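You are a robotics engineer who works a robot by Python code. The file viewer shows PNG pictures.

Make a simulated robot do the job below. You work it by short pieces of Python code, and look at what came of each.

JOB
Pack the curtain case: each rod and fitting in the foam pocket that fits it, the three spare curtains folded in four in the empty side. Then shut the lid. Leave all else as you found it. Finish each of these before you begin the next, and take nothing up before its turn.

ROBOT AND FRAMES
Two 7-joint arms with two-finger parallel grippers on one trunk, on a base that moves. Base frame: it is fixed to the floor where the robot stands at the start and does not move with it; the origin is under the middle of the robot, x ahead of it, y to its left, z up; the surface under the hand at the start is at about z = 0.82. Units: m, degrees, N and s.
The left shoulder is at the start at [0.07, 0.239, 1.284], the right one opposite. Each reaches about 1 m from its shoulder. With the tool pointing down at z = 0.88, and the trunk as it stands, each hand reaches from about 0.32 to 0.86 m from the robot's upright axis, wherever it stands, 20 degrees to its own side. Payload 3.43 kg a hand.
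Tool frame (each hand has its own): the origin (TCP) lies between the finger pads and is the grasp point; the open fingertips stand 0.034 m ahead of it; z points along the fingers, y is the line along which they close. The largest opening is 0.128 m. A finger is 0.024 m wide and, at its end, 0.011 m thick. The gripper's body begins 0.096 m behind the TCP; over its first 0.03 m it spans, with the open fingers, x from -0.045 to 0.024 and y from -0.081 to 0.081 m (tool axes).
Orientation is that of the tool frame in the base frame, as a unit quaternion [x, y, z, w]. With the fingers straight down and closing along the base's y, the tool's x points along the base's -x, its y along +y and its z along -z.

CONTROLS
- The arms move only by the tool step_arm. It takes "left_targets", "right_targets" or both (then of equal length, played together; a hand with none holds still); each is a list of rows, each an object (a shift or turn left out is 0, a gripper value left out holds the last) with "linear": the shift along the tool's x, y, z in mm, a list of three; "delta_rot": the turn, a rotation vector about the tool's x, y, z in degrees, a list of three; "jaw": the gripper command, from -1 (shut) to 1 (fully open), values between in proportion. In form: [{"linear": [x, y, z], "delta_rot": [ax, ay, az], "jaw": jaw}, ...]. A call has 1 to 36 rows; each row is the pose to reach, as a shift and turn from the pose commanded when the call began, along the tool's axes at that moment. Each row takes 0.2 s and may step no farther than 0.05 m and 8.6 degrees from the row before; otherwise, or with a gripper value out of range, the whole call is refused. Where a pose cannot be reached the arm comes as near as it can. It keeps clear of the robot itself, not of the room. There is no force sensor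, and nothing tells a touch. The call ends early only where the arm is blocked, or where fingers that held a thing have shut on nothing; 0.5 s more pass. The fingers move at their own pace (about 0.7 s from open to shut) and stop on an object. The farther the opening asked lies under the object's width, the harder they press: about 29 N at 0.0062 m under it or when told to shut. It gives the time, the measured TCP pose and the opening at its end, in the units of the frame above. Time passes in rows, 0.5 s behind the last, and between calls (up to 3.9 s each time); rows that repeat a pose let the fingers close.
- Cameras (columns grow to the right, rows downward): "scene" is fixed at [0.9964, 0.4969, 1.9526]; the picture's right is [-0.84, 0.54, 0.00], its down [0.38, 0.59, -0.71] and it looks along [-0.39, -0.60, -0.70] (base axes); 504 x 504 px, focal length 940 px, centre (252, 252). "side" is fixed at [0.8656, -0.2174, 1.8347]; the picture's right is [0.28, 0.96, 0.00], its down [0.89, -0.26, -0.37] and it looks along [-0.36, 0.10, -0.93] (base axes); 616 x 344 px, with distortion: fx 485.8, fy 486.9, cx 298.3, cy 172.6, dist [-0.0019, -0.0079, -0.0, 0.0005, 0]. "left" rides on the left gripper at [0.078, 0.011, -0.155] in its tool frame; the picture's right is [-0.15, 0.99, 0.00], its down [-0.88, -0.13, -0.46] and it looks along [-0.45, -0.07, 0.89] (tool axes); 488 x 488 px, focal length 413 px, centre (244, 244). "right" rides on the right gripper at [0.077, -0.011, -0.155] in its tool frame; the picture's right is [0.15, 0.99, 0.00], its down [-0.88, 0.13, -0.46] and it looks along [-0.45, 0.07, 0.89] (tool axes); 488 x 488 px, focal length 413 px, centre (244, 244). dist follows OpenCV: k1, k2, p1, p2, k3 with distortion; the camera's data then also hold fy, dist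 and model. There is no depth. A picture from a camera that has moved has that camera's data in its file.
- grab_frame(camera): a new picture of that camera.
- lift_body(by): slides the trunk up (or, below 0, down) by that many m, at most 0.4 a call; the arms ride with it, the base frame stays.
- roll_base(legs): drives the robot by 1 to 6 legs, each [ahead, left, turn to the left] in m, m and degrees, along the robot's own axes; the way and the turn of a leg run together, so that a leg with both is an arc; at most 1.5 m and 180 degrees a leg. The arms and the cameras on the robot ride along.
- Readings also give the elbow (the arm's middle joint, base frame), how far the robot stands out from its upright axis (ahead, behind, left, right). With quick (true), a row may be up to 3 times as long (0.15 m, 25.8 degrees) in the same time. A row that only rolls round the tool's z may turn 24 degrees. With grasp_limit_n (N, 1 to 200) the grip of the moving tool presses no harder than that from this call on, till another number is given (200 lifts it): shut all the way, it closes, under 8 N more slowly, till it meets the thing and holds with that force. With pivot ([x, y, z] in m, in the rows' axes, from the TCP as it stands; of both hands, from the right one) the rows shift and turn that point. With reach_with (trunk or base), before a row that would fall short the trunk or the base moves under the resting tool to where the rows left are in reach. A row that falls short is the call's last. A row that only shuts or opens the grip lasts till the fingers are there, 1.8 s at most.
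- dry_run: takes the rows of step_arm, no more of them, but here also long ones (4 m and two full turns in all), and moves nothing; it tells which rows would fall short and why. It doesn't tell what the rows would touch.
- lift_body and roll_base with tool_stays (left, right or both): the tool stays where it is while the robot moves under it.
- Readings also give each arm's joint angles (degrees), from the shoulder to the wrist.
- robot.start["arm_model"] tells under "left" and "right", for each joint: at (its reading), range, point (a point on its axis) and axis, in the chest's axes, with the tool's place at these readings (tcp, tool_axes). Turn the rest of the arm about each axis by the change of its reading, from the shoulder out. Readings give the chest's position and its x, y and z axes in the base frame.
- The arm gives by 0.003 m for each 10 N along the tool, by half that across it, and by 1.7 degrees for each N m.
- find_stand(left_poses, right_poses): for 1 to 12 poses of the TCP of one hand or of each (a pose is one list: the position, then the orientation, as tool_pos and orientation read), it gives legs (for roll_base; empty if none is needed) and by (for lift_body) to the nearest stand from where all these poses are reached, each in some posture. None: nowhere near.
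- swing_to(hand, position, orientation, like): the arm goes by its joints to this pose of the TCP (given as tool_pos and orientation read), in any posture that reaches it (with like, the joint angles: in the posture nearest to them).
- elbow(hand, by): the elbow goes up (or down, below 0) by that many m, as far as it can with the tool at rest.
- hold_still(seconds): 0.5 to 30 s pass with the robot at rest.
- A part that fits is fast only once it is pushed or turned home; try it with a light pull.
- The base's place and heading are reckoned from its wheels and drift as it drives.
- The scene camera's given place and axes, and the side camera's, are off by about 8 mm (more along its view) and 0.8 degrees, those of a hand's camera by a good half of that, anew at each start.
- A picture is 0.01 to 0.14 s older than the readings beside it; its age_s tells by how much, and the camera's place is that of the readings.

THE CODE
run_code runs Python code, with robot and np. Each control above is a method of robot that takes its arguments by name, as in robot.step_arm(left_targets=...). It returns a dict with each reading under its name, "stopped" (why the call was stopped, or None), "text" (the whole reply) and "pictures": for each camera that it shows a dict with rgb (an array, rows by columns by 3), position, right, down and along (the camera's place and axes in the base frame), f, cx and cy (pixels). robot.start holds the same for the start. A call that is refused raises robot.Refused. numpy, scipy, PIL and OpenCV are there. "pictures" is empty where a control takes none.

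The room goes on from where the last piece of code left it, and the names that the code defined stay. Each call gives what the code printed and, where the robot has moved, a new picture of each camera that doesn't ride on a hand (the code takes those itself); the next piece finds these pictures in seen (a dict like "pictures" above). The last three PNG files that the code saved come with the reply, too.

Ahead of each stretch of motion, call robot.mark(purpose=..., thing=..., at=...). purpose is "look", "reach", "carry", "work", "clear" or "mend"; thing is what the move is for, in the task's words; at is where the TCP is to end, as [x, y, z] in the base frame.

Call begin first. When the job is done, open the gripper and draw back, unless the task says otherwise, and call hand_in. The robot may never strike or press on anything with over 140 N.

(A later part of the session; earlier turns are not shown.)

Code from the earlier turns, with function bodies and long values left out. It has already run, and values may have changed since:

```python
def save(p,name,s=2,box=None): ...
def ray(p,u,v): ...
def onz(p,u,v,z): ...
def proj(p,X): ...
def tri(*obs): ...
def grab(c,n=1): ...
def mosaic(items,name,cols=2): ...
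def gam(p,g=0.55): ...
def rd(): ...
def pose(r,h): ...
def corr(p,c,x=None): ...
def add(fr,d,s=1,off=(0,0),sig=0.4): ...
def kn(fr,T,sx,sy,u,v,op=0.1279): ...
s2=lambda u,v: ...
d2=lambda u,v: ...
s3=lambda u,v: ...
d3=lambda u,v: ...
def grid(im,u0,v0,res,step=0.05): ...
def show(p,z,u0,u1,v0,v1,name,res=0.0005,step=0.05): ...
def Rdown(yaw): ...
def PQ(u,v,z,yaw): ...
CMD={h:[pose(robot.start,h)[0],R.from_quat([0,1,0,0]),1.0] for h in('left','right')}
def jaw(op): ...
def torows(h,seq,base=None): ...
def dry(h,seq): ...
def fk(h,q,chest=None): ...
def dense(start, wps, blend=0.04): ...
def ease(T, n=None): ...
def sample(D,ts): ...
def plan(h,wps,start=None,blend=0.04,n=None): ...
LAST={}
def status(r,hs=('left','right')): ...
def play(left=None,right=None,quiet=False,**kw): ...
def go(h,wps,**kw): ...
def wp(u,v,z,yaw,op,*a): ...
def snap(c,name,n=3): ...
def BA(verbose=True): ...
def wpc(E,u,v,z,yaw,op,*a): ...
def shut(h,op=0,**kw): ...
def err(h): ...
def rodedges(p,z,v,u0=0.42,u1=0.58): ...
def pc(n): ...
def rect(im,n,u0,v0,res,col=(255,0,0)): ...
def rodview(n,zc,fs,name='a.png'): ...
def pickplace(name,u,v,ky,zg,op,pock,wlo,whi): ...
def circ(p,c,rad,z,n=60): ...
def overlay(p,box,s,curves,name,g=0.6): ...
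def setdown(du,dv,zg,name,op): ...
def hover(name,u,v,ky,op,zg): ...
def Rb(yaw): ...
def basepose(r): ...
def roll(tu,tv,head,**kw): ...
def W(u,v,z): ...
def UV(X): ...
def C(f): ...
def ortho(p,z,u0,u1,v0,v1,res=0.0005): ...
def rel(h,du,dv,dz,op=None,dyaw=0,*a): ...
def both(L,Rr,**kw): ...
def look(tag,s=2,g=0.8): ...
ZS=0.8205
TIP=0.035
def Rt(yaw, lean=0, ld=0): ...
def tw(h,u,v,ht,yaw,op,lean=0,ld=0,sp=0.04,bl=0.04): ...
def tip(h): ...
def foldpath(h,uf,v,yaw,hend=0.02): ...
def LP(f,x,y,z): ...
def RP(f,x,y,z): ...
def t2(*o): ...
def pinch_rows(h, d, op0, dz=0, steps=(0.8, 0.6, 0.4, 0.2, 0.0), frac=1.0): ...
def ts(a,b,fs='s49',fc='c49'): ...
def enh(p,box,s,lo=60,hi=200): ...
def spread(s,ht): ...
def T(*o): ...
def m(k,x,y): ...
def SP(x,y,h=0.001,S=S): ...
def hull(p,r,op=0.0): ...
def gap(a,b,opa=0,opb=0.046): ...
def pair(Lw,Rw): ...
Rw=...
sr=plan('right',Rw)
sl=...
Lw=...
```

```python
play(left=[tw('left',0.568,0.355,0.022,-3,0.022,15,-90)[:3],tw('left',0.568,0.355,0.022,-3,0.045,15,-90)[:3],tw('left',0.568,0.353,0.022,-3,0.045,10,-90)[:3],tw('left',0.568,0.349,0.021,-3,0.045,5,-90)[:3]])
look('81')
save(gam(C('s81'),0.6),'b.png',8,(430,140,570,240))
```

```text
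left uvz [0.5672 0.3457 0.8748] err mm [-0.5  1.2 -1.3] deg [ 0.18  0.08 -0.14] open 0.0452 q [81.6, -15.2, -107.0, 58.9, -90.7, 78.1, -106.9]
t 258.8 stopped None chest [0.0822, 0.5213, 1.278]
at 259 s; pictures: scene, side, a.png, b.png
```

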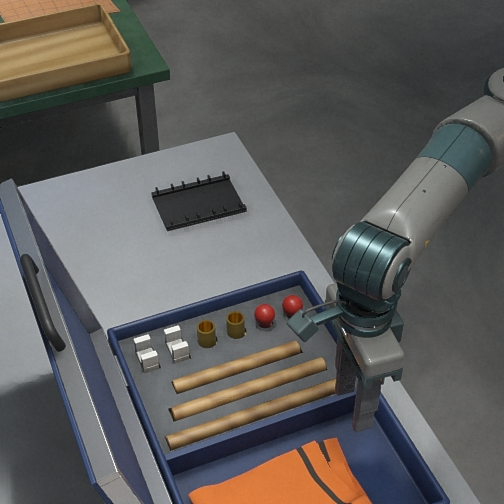

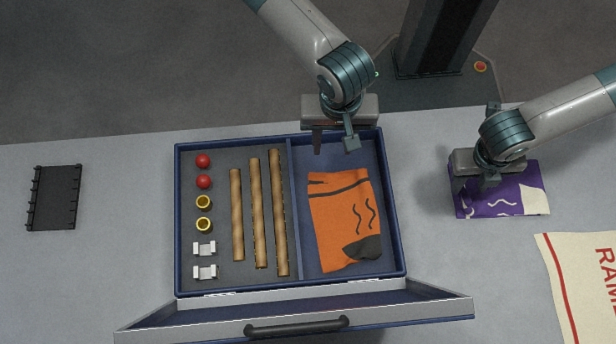

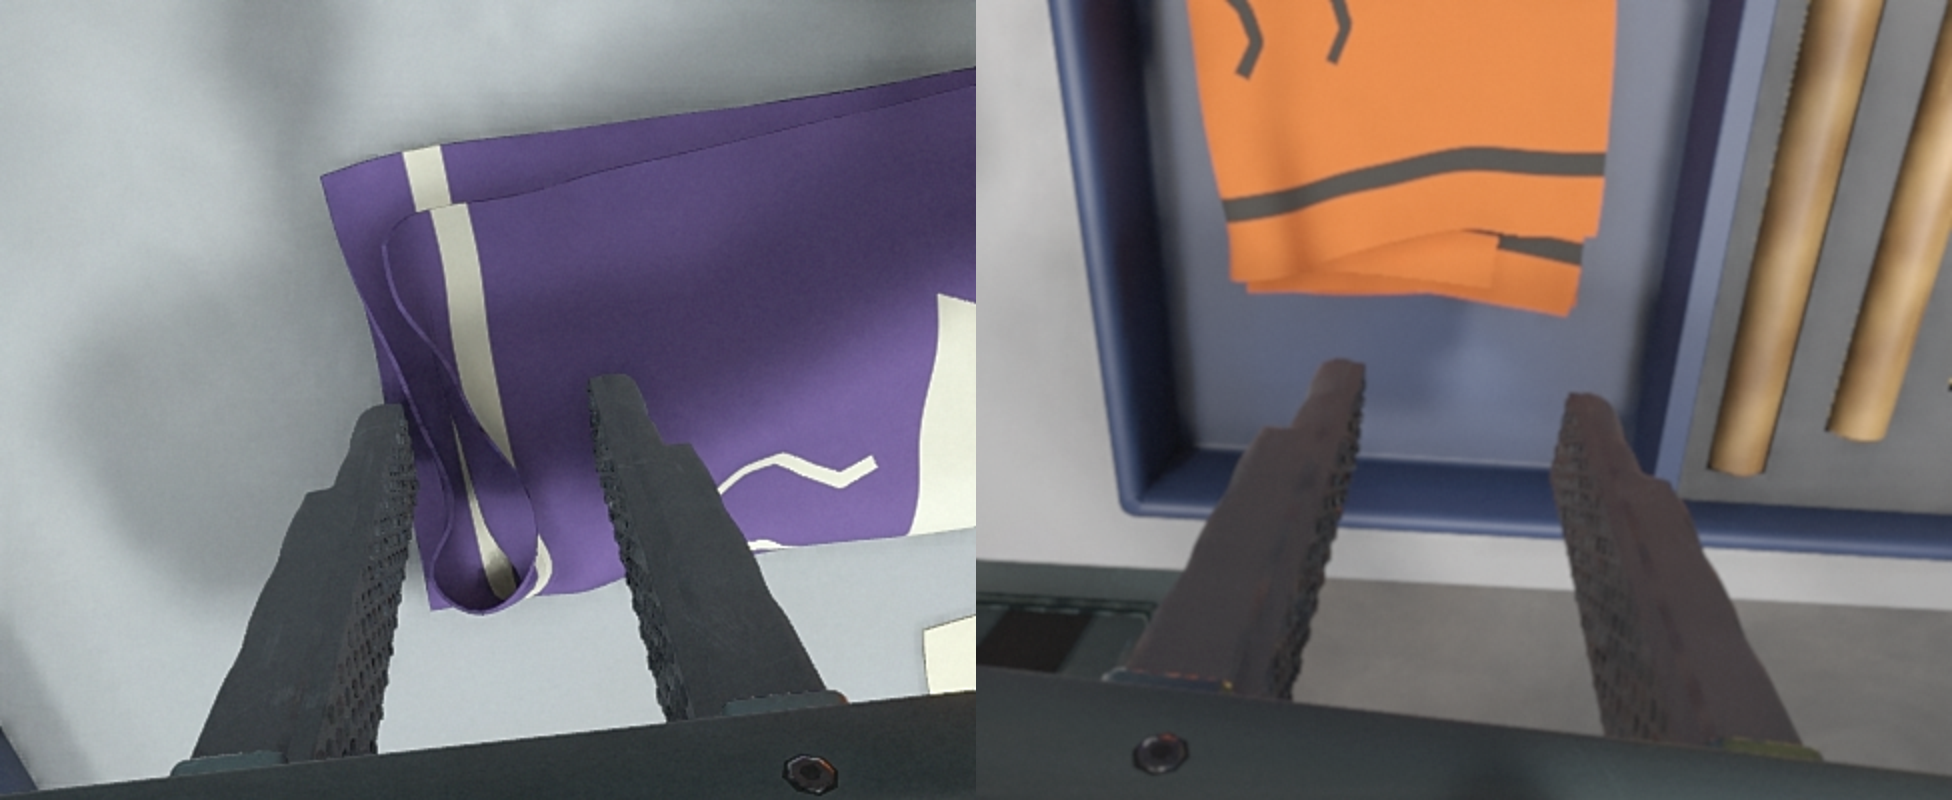

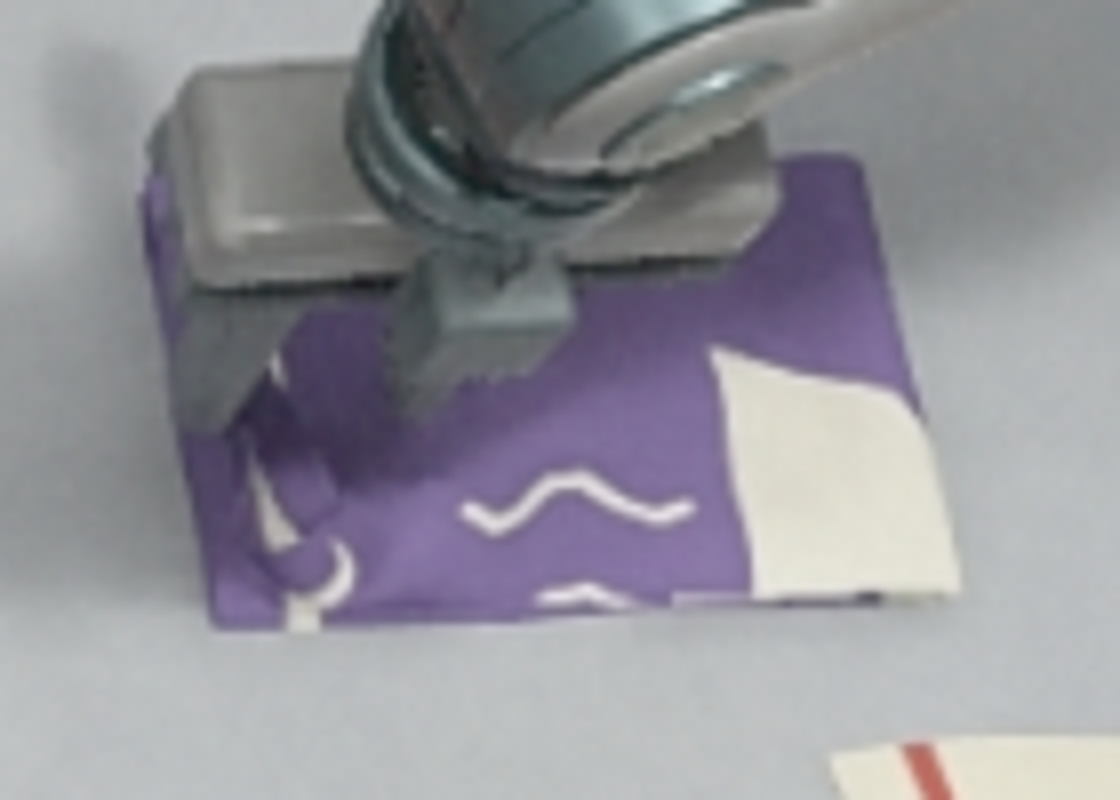

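```python
Lw=[tw('left',0.590,0.340,0.020,-3,0.045,2,90,0.014,0.006),tw('left',0.598,0.316,0.0155,-3,0.045,4,90,0.012,0.006),tw('left',0.598,0.296,0.011,-3,0.045,5,90,0.01,0.004),tw('left',0.598,0.292,0.04,-3,0.045,5,90,0.02)]
sl=plan('left',Lw);print(dry('left',sl))
play(left=sl)
look('82')
save(gam(C('s82'),0.6),'b.png',8,(430,140,570,240))
```

```text
every row is in reach
left uvz [0.5973 0.295  0.8931] err mm [-0.4  1.4 -2. ] deg [ 0.3   0.1  -0.15] open 0.0452 q [80.5, -18.0, -102.0, 49.0, -89.2, 72.8, -114.7]
t 260.8 stopped None chest [0.0824, 0.5216, 1.278]
at 261 s; pictures: scene, side, a.png, b.png
```

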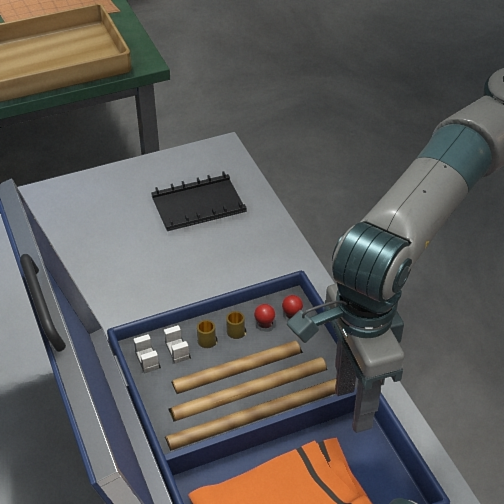

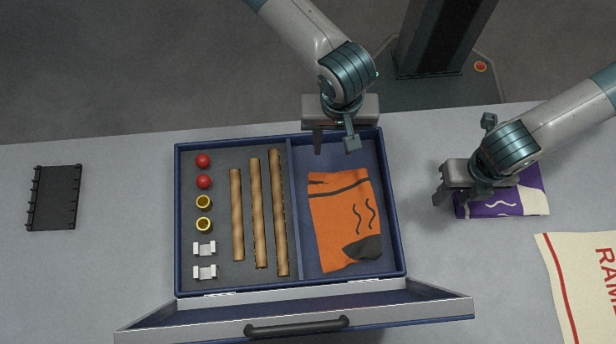

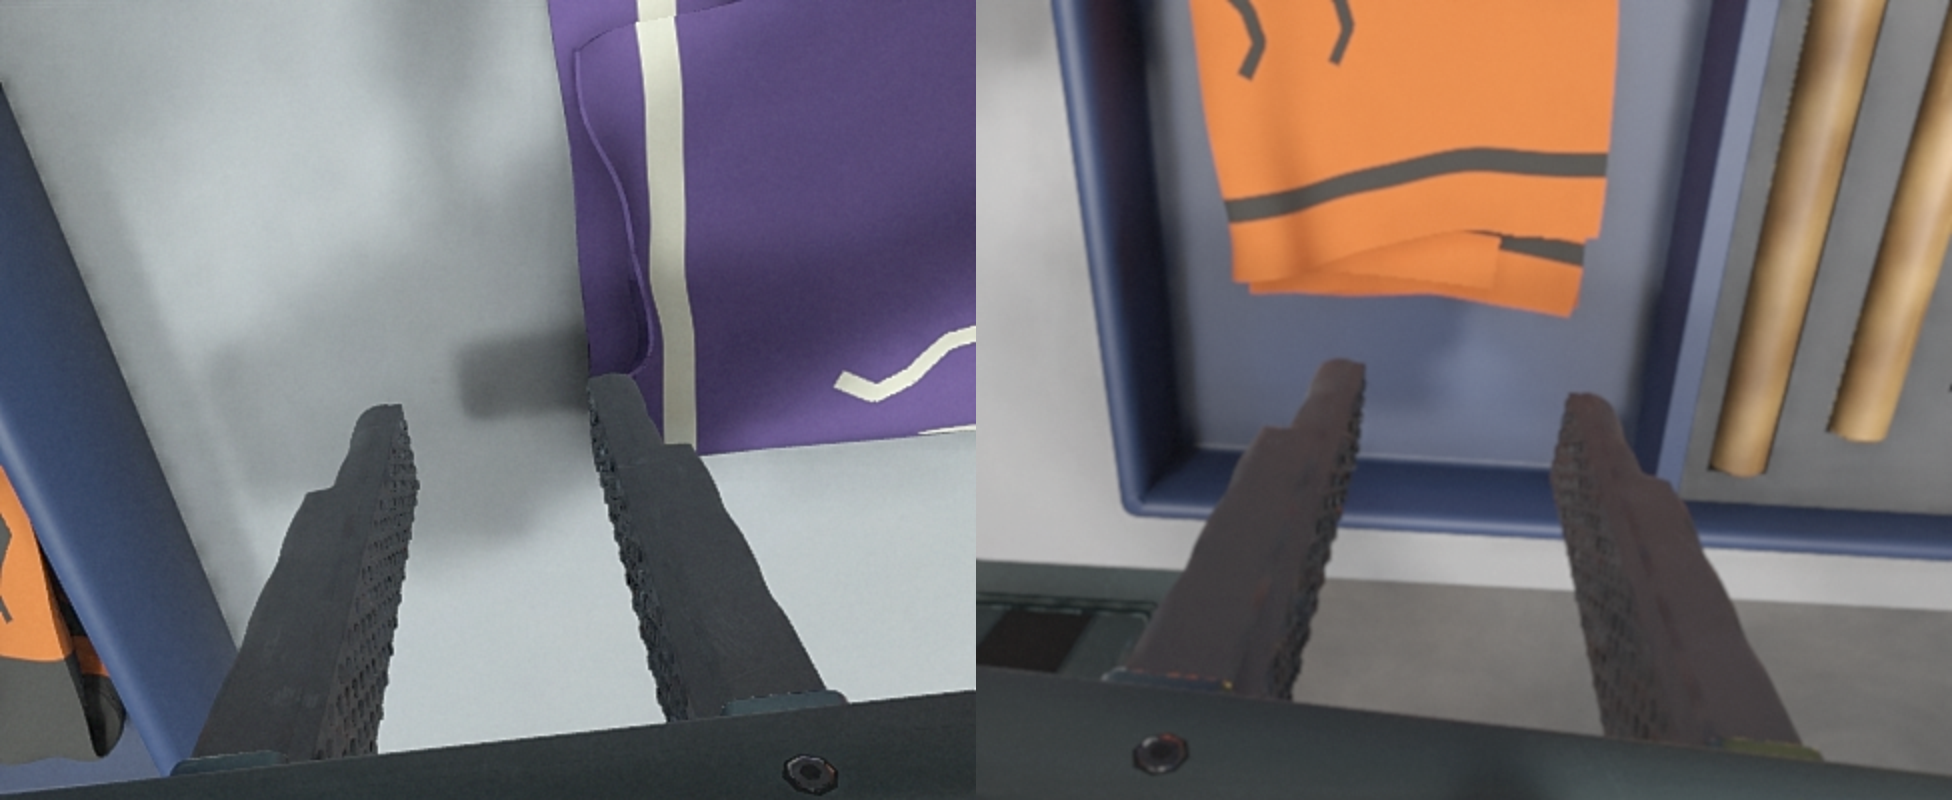

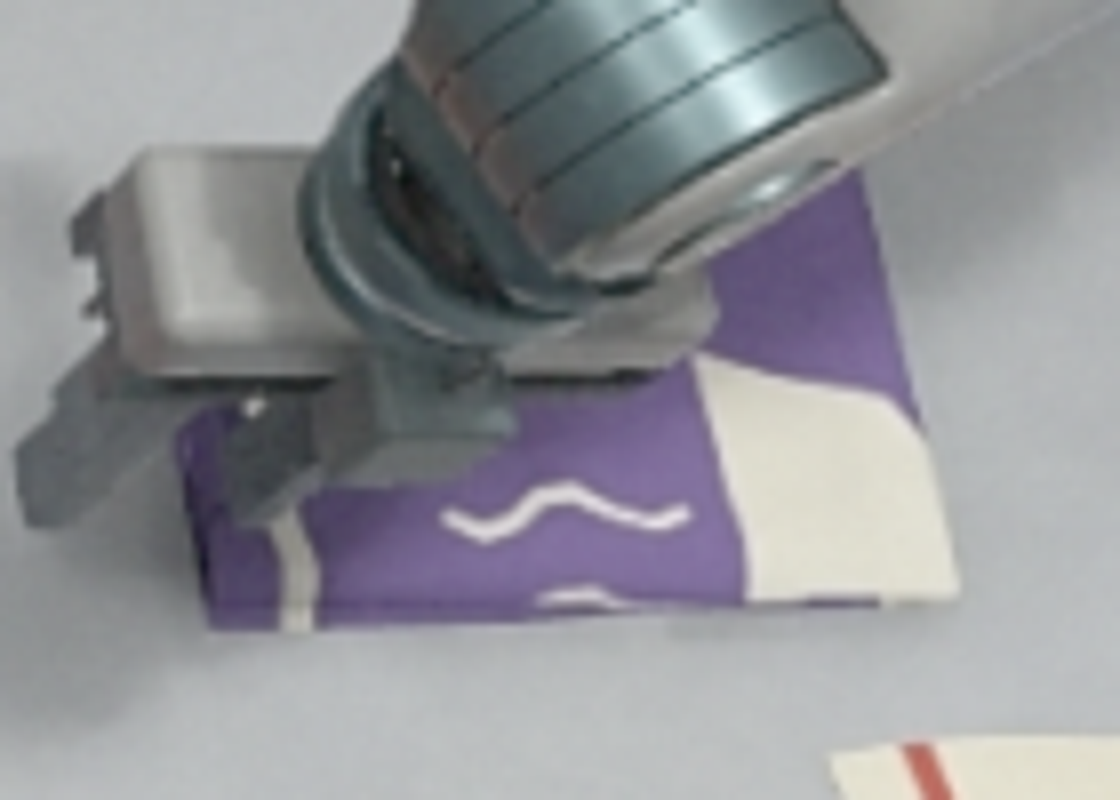

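```python
Lw=[tw('left',0.61,0.40,0.11,10,0.046,0,0,0.048,0.06),tw('left',0.69,0.86,0.10,88,0.046,0,0,0.048)]
Rw=[tw('right',0.545,0.25,0.125,-183,0.05,0,0,0.03,0.06),tw('right',0.567,0.337,0.045,-183,0.05,2.5,-90,0.025)]
sl=plan('left',Lw);sr=plan('right',Rw);sr=[tuple(CMD['right'])]*2+sr
N=max(len(sl),len(sr));print(len(sl),len(sr),[float(gap(sl[min(i,len(sl)-1)],sr[min(i,len(sr)-1)],0.046,0.05)) for i in range(N)])
robot.mark(purpose='reach',thing='purple curtain',at=list(map(float,W(0.567,0.338,ZS+TIP))))
play(left=sl,right=sr)
look('83')
show(gam(C('r83'),0.7),ZS+0.002,0.48,0.66,0.28,0.54,'b.png',0.00025,0.02)
```

```text
14 15 [0.122, 0.153, 0.175, 0.189, 0.209, 0.222, 0.231, 0.241, 0.253, 0.27, 0.293, 0.321, 0.351, 0.36, 0.353]
left uvz [0.6904 0.8593 0.9553] err mm [0.5 0.6 0.1] deg [ 0.09  0.07 -0.28] open 0.0452 q [89.8, 40.7, -103.4, 77.5, -87.3, 76.7, -55.1]
right uvz [0.5678 0.3355 0.9014] err mm [1.  1.3 1.8] deg [-0.22 -0.16 -0.02] open 0.0486 q [69.9, 40.2, -83.0, 103.2, -105.6, 85.3, 64.6]
t 265.0 stopped None chest [0.0839, 0.5252, 1.2792]
at 265 s; pictures: scene, side, a.png, b.png
```

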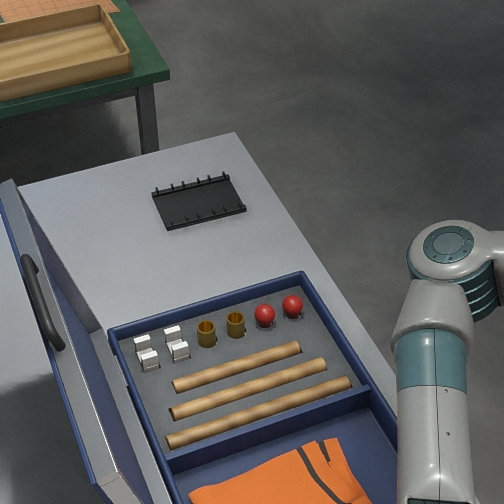

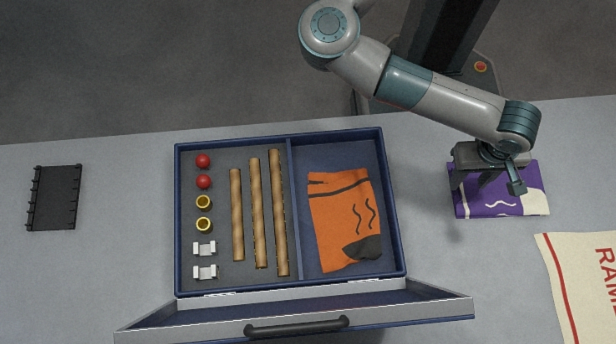

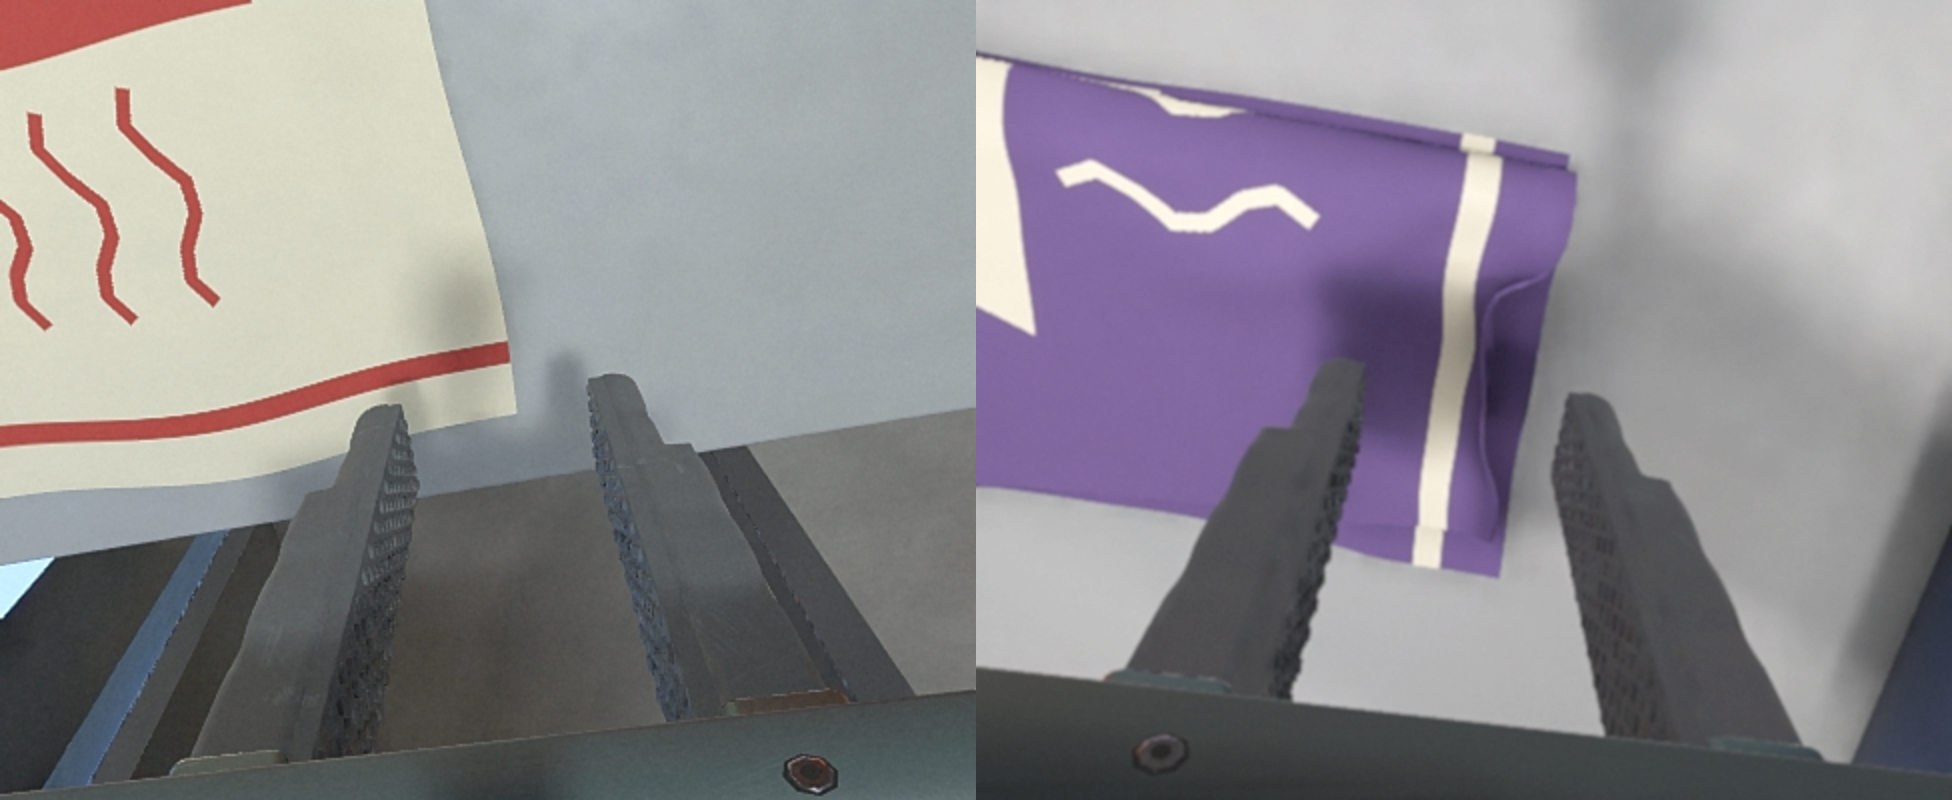

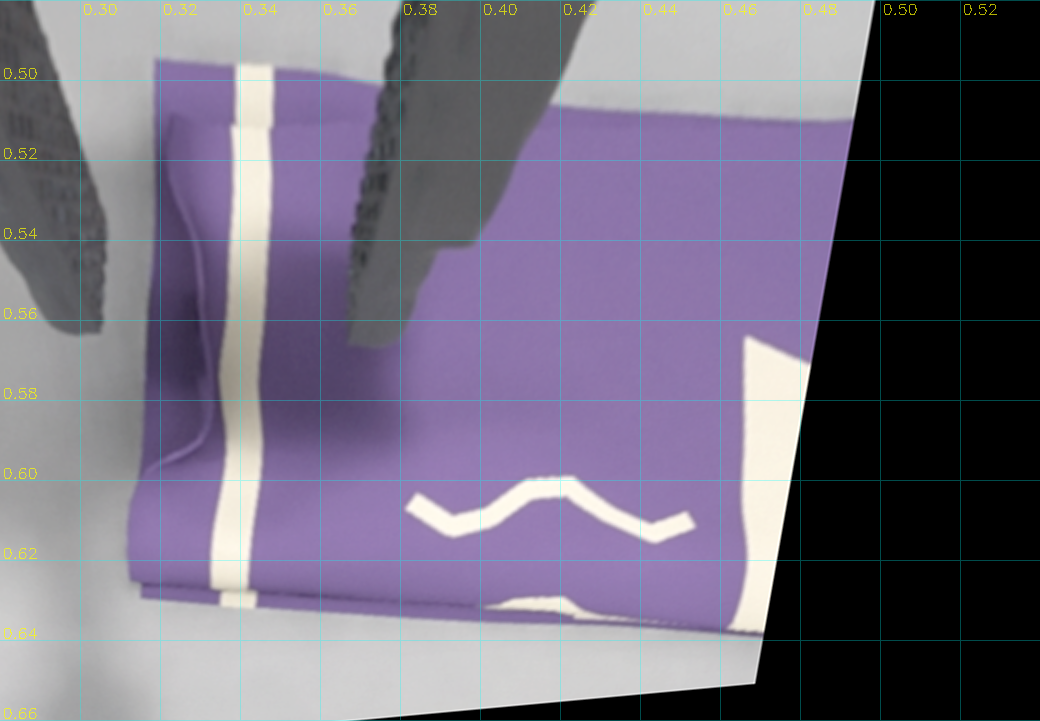

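```python
def scoop(h,u,vi,yaw,op0,d=1,press=0.0048,ths=(2.5,2.5,3.0,3.7,4.5,5.0,5.0)):
    # vi: the inner pad's place; the outer finger comes from the -d side
    rows=[];ss=(1.0,1.0,0.8,0.6,0.4,0.2,0.0)
    for i,(s_,th) in enumerate(zip(ss,ths)):
        sh=0 if i==0 else op0*min(1-s_+0.12,0.86)/2
        op=max(op0*s_,0.01);ht=-press+(op/2+0.0055)*np.sin(np.radians(th))
        rows.append(tw(h,u,vi-d*op0/2+d*sh,ht,yaw,op0*s_+(0.0014 if s_==1 else 0),th,-90*d)[:3])
    return rows
rows=scoop('right',0.566,0.3598,-182,0.0486)
go('right',[tw('right',0.566,0.3355,0.02,-182,0.05,2.5,-90,0.016,0.004),rows[0]+(0.012,)])
print(tip('right'),pose(LAST['r'],'right')[1].apply([0,1,0]))
look('84')
```

```text
right uvz [0.5669 0.3341 0.8562] err mm [1.1 1.4 5.1] deg [ 0.01 -0.17  0.13] open 0.0486 q [66.2, 39.5, -84.3, 100.2, -108.8, 81.5, 61.9]
t 266.5 stopped None chest [0.0831, 0.5256, 1.2794]
[0.567  0.3357 0.0007] [-0.2106 -0.9766 -0.0444]
at 266 s; pictures: scene, side, a.png
```

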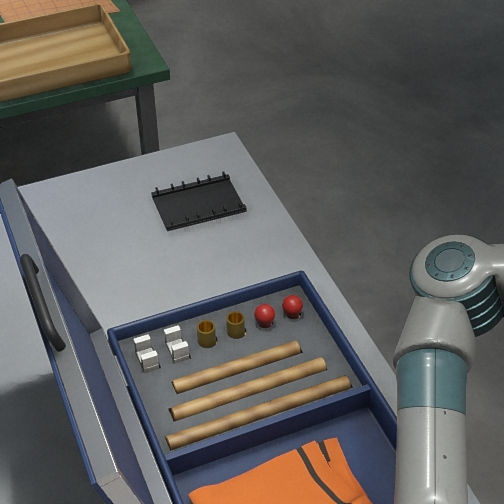

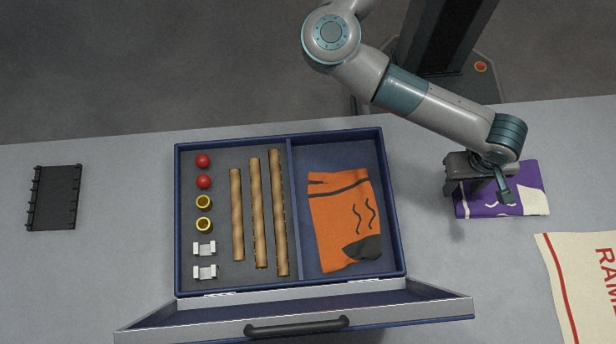

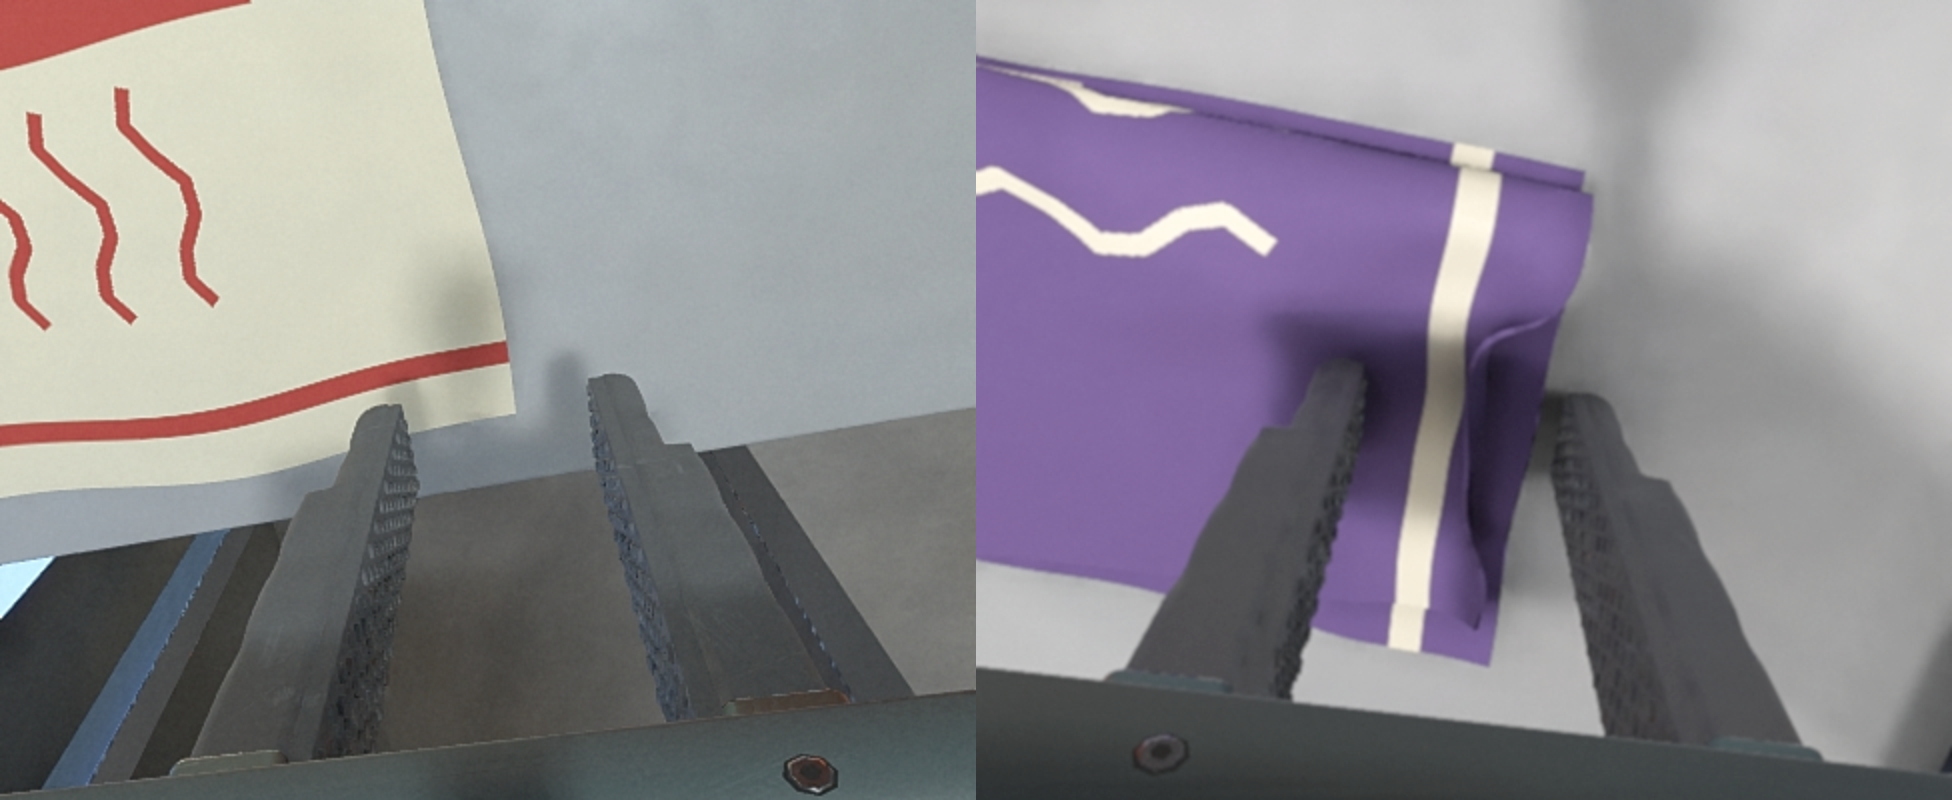

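```python
play(right=rows[1:]+[rows[-1]])
print(tip('right'))
look('85')
save(gam(C('r85'),0.6),'b.png',4,(130,50,400,370))
```

```text
right uvz [0.5678 0.3528 0.857 ] err mm [1.8 0.5 6.4] deg [-0.21 -0.31  0.24] open 0.0036 q [65.6, 38.4, -83.3, 100.1, -108.3, 80.3, 62.2]
t 268.5 stopped None chest [0.0829, 0.5255, 1.2793]
[0.568  0.3557 0.0016]
at 269 s; pictures: scene, side, a.png, b.png
```

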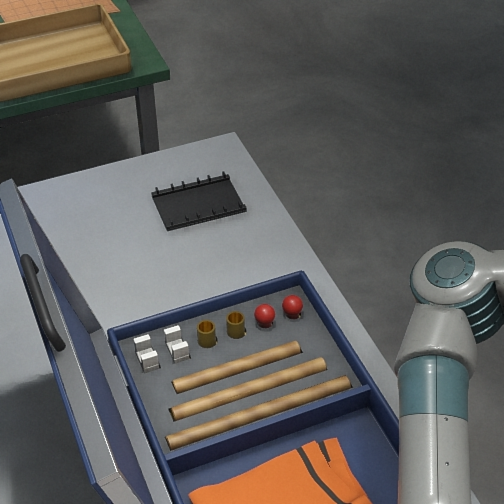

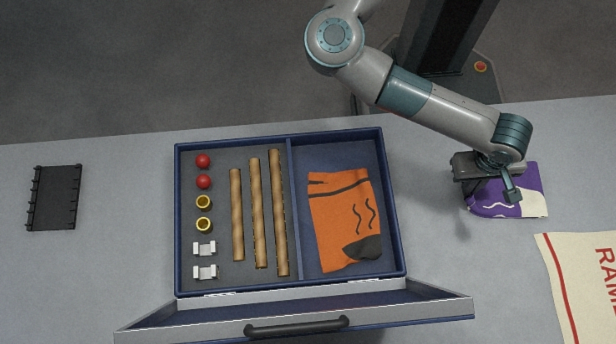

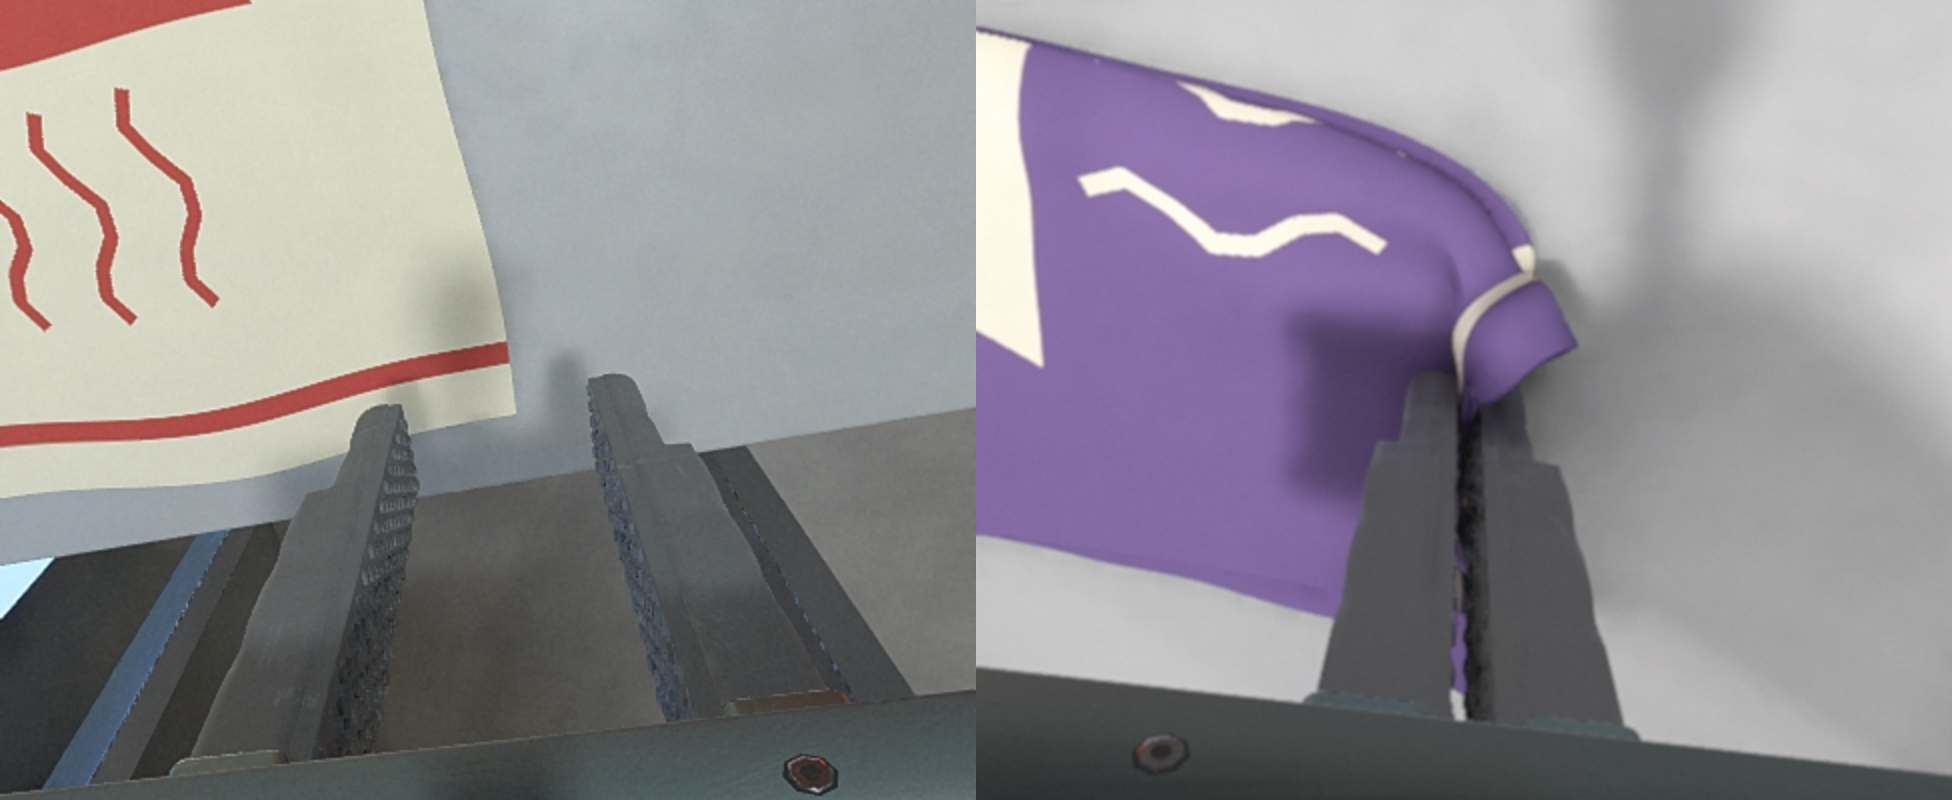

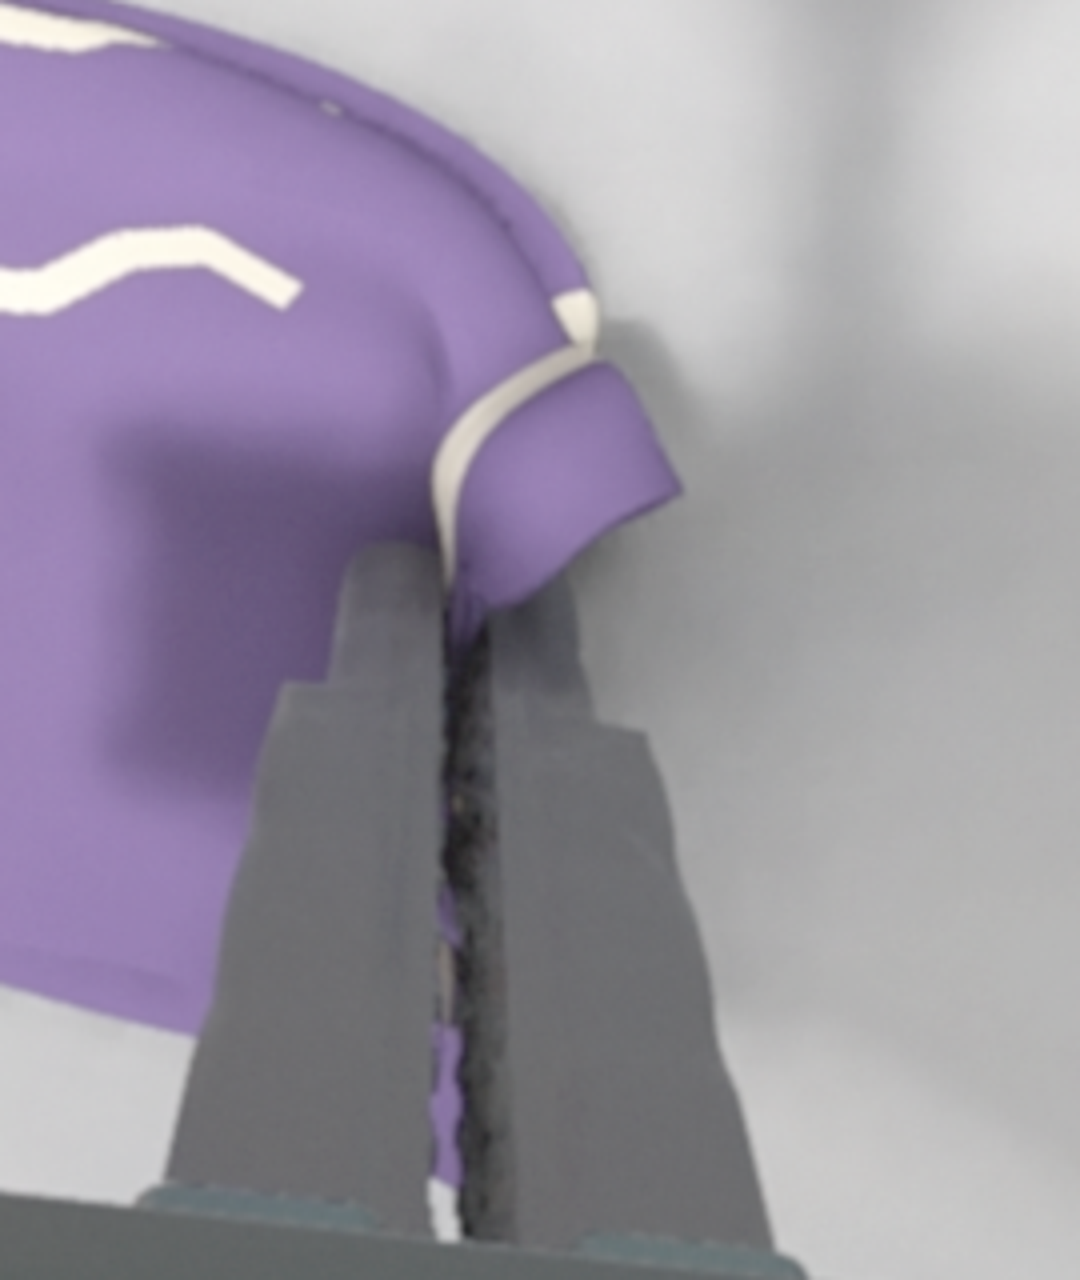

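```python
robot.mark(purpose='carry',thing='purple curtain',at=list(map(float,W(0.66,0.072,ZS+0.035+TIP))))
go('right',[tw('right',0.562,0.365,0.09,-175,0,0,-90,0.025)])
look('86')
save(gam(C('s86'),0.6),'b.png',8,(430,120,570,240))
```

```text
right uvz [0.5618 0.3648 0.9467] err mm [-0.   1.2  2.1] deg [ 0.1  -0.35  0.27] open 0.0036 q [74.8, 36.9, -83.3, 105.9, -102.8, 90.6, 62.3]
t 270.0 stopped None chest [0.0839, 0.5254, 1.2782]
at 270 s; pictures: scene, side, a.png, b.png
```

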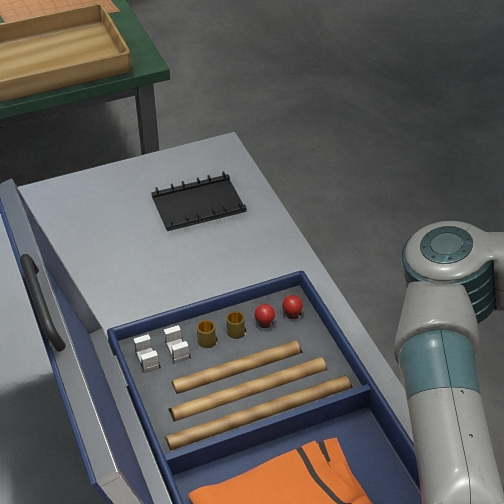

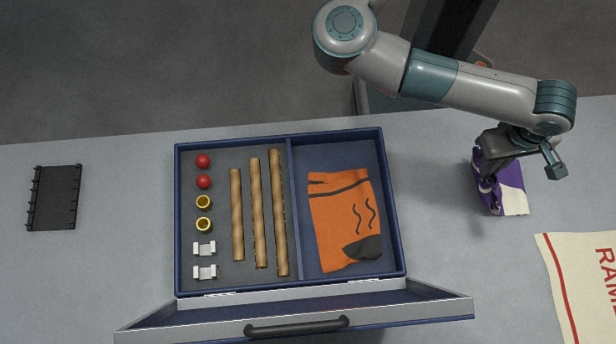

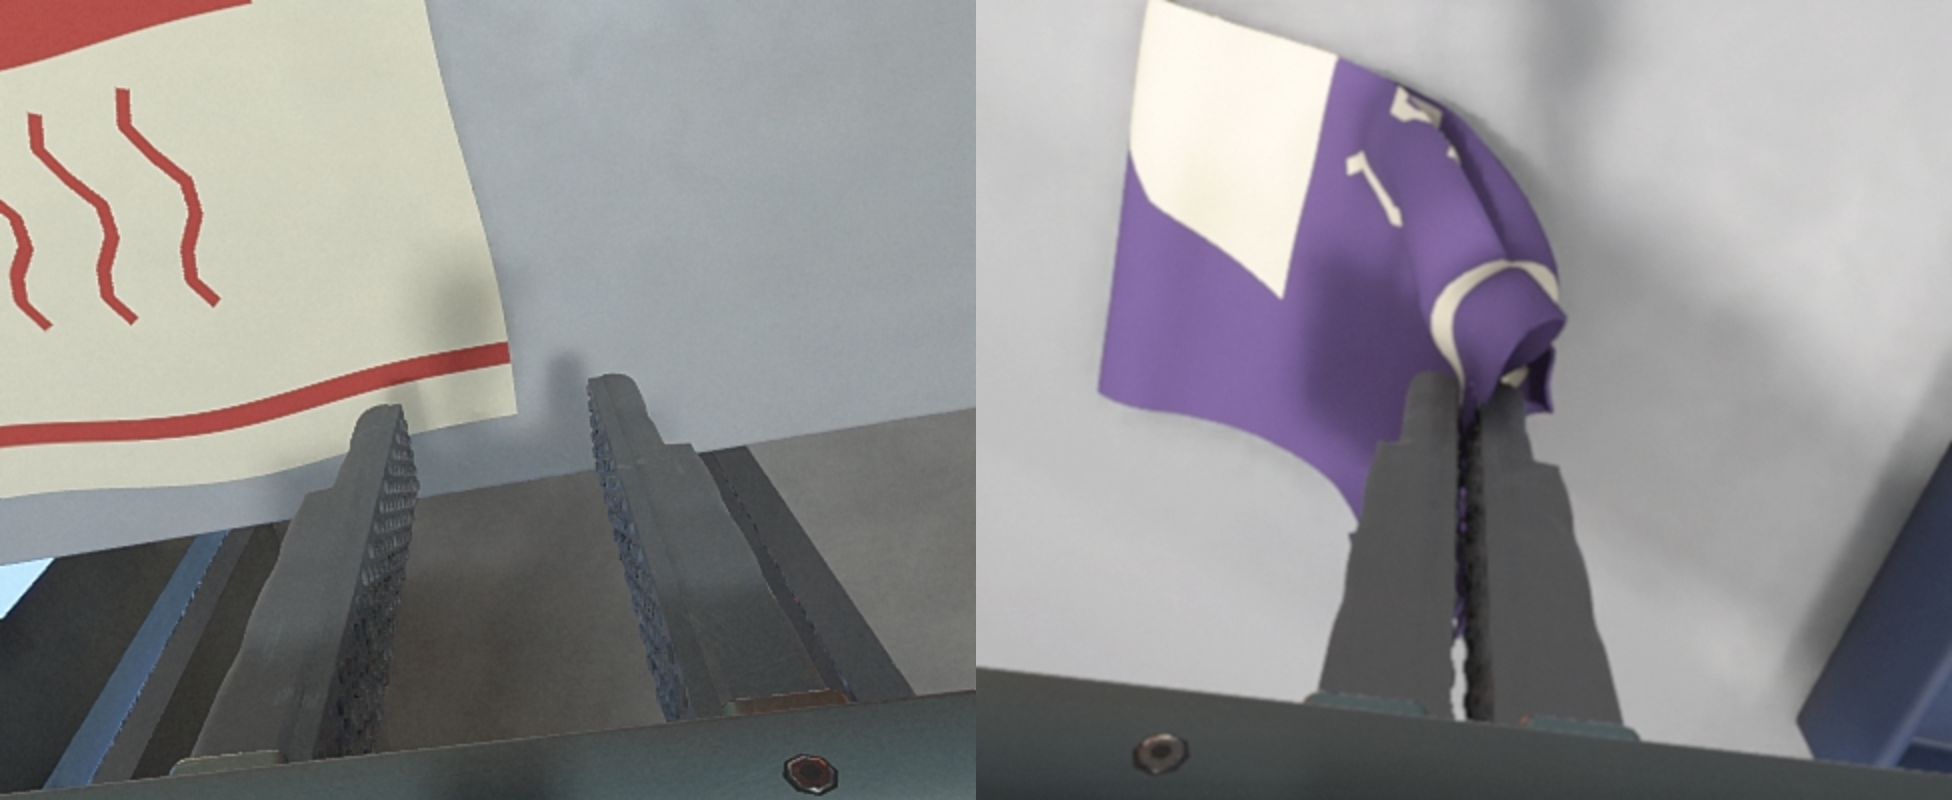

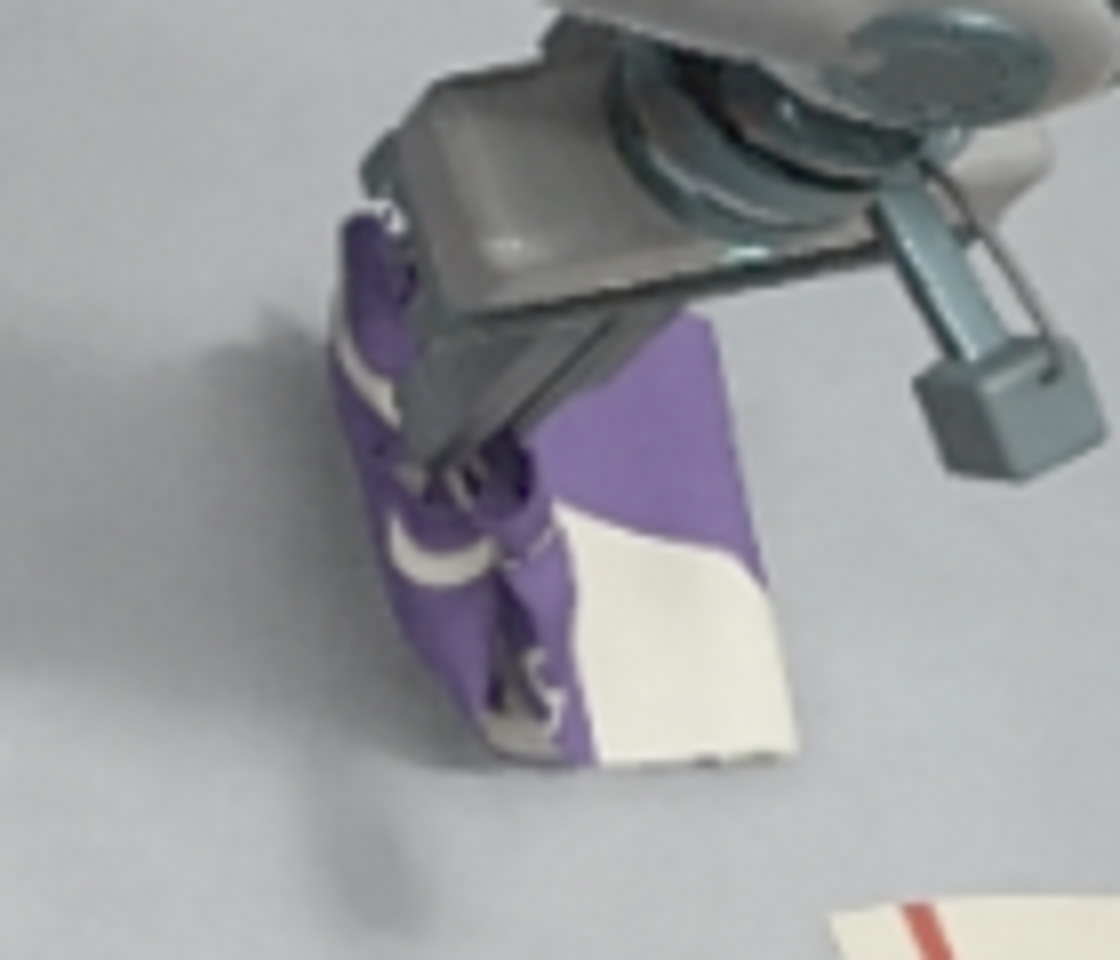

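```python
go('right',[tw('right',0.54,0.345,0.24,-150,0,sp=0.035,bl=0.06),tw('right',0.475,0.16,0.265,-105,0,sp=0.035,bl=0.04),tw('right',0.462,0.072,0.255,-90,0,sp=0.025)])
look('87');snap('scene','c87')
mosaic([(gam(C('s87'),0.6),(290,60,450,290),4),(gam(C('c87'),0.7),(274,274,504,504),4)],'b.png')
```

```text
right uvz [0.4624 0.0721 1.1114] err mm [0.6 1.4 1.8] deg [0.   0.   0.08] open 0.0036 q [85.5, 75.7, -72.9, 115.0, -85.7, 101.8, -51.3]
t 274.5 stopped None chest [0.0828, 0.5243, 1.2782]
at 275 s; pictures: scene, side, a.png, b.png
```

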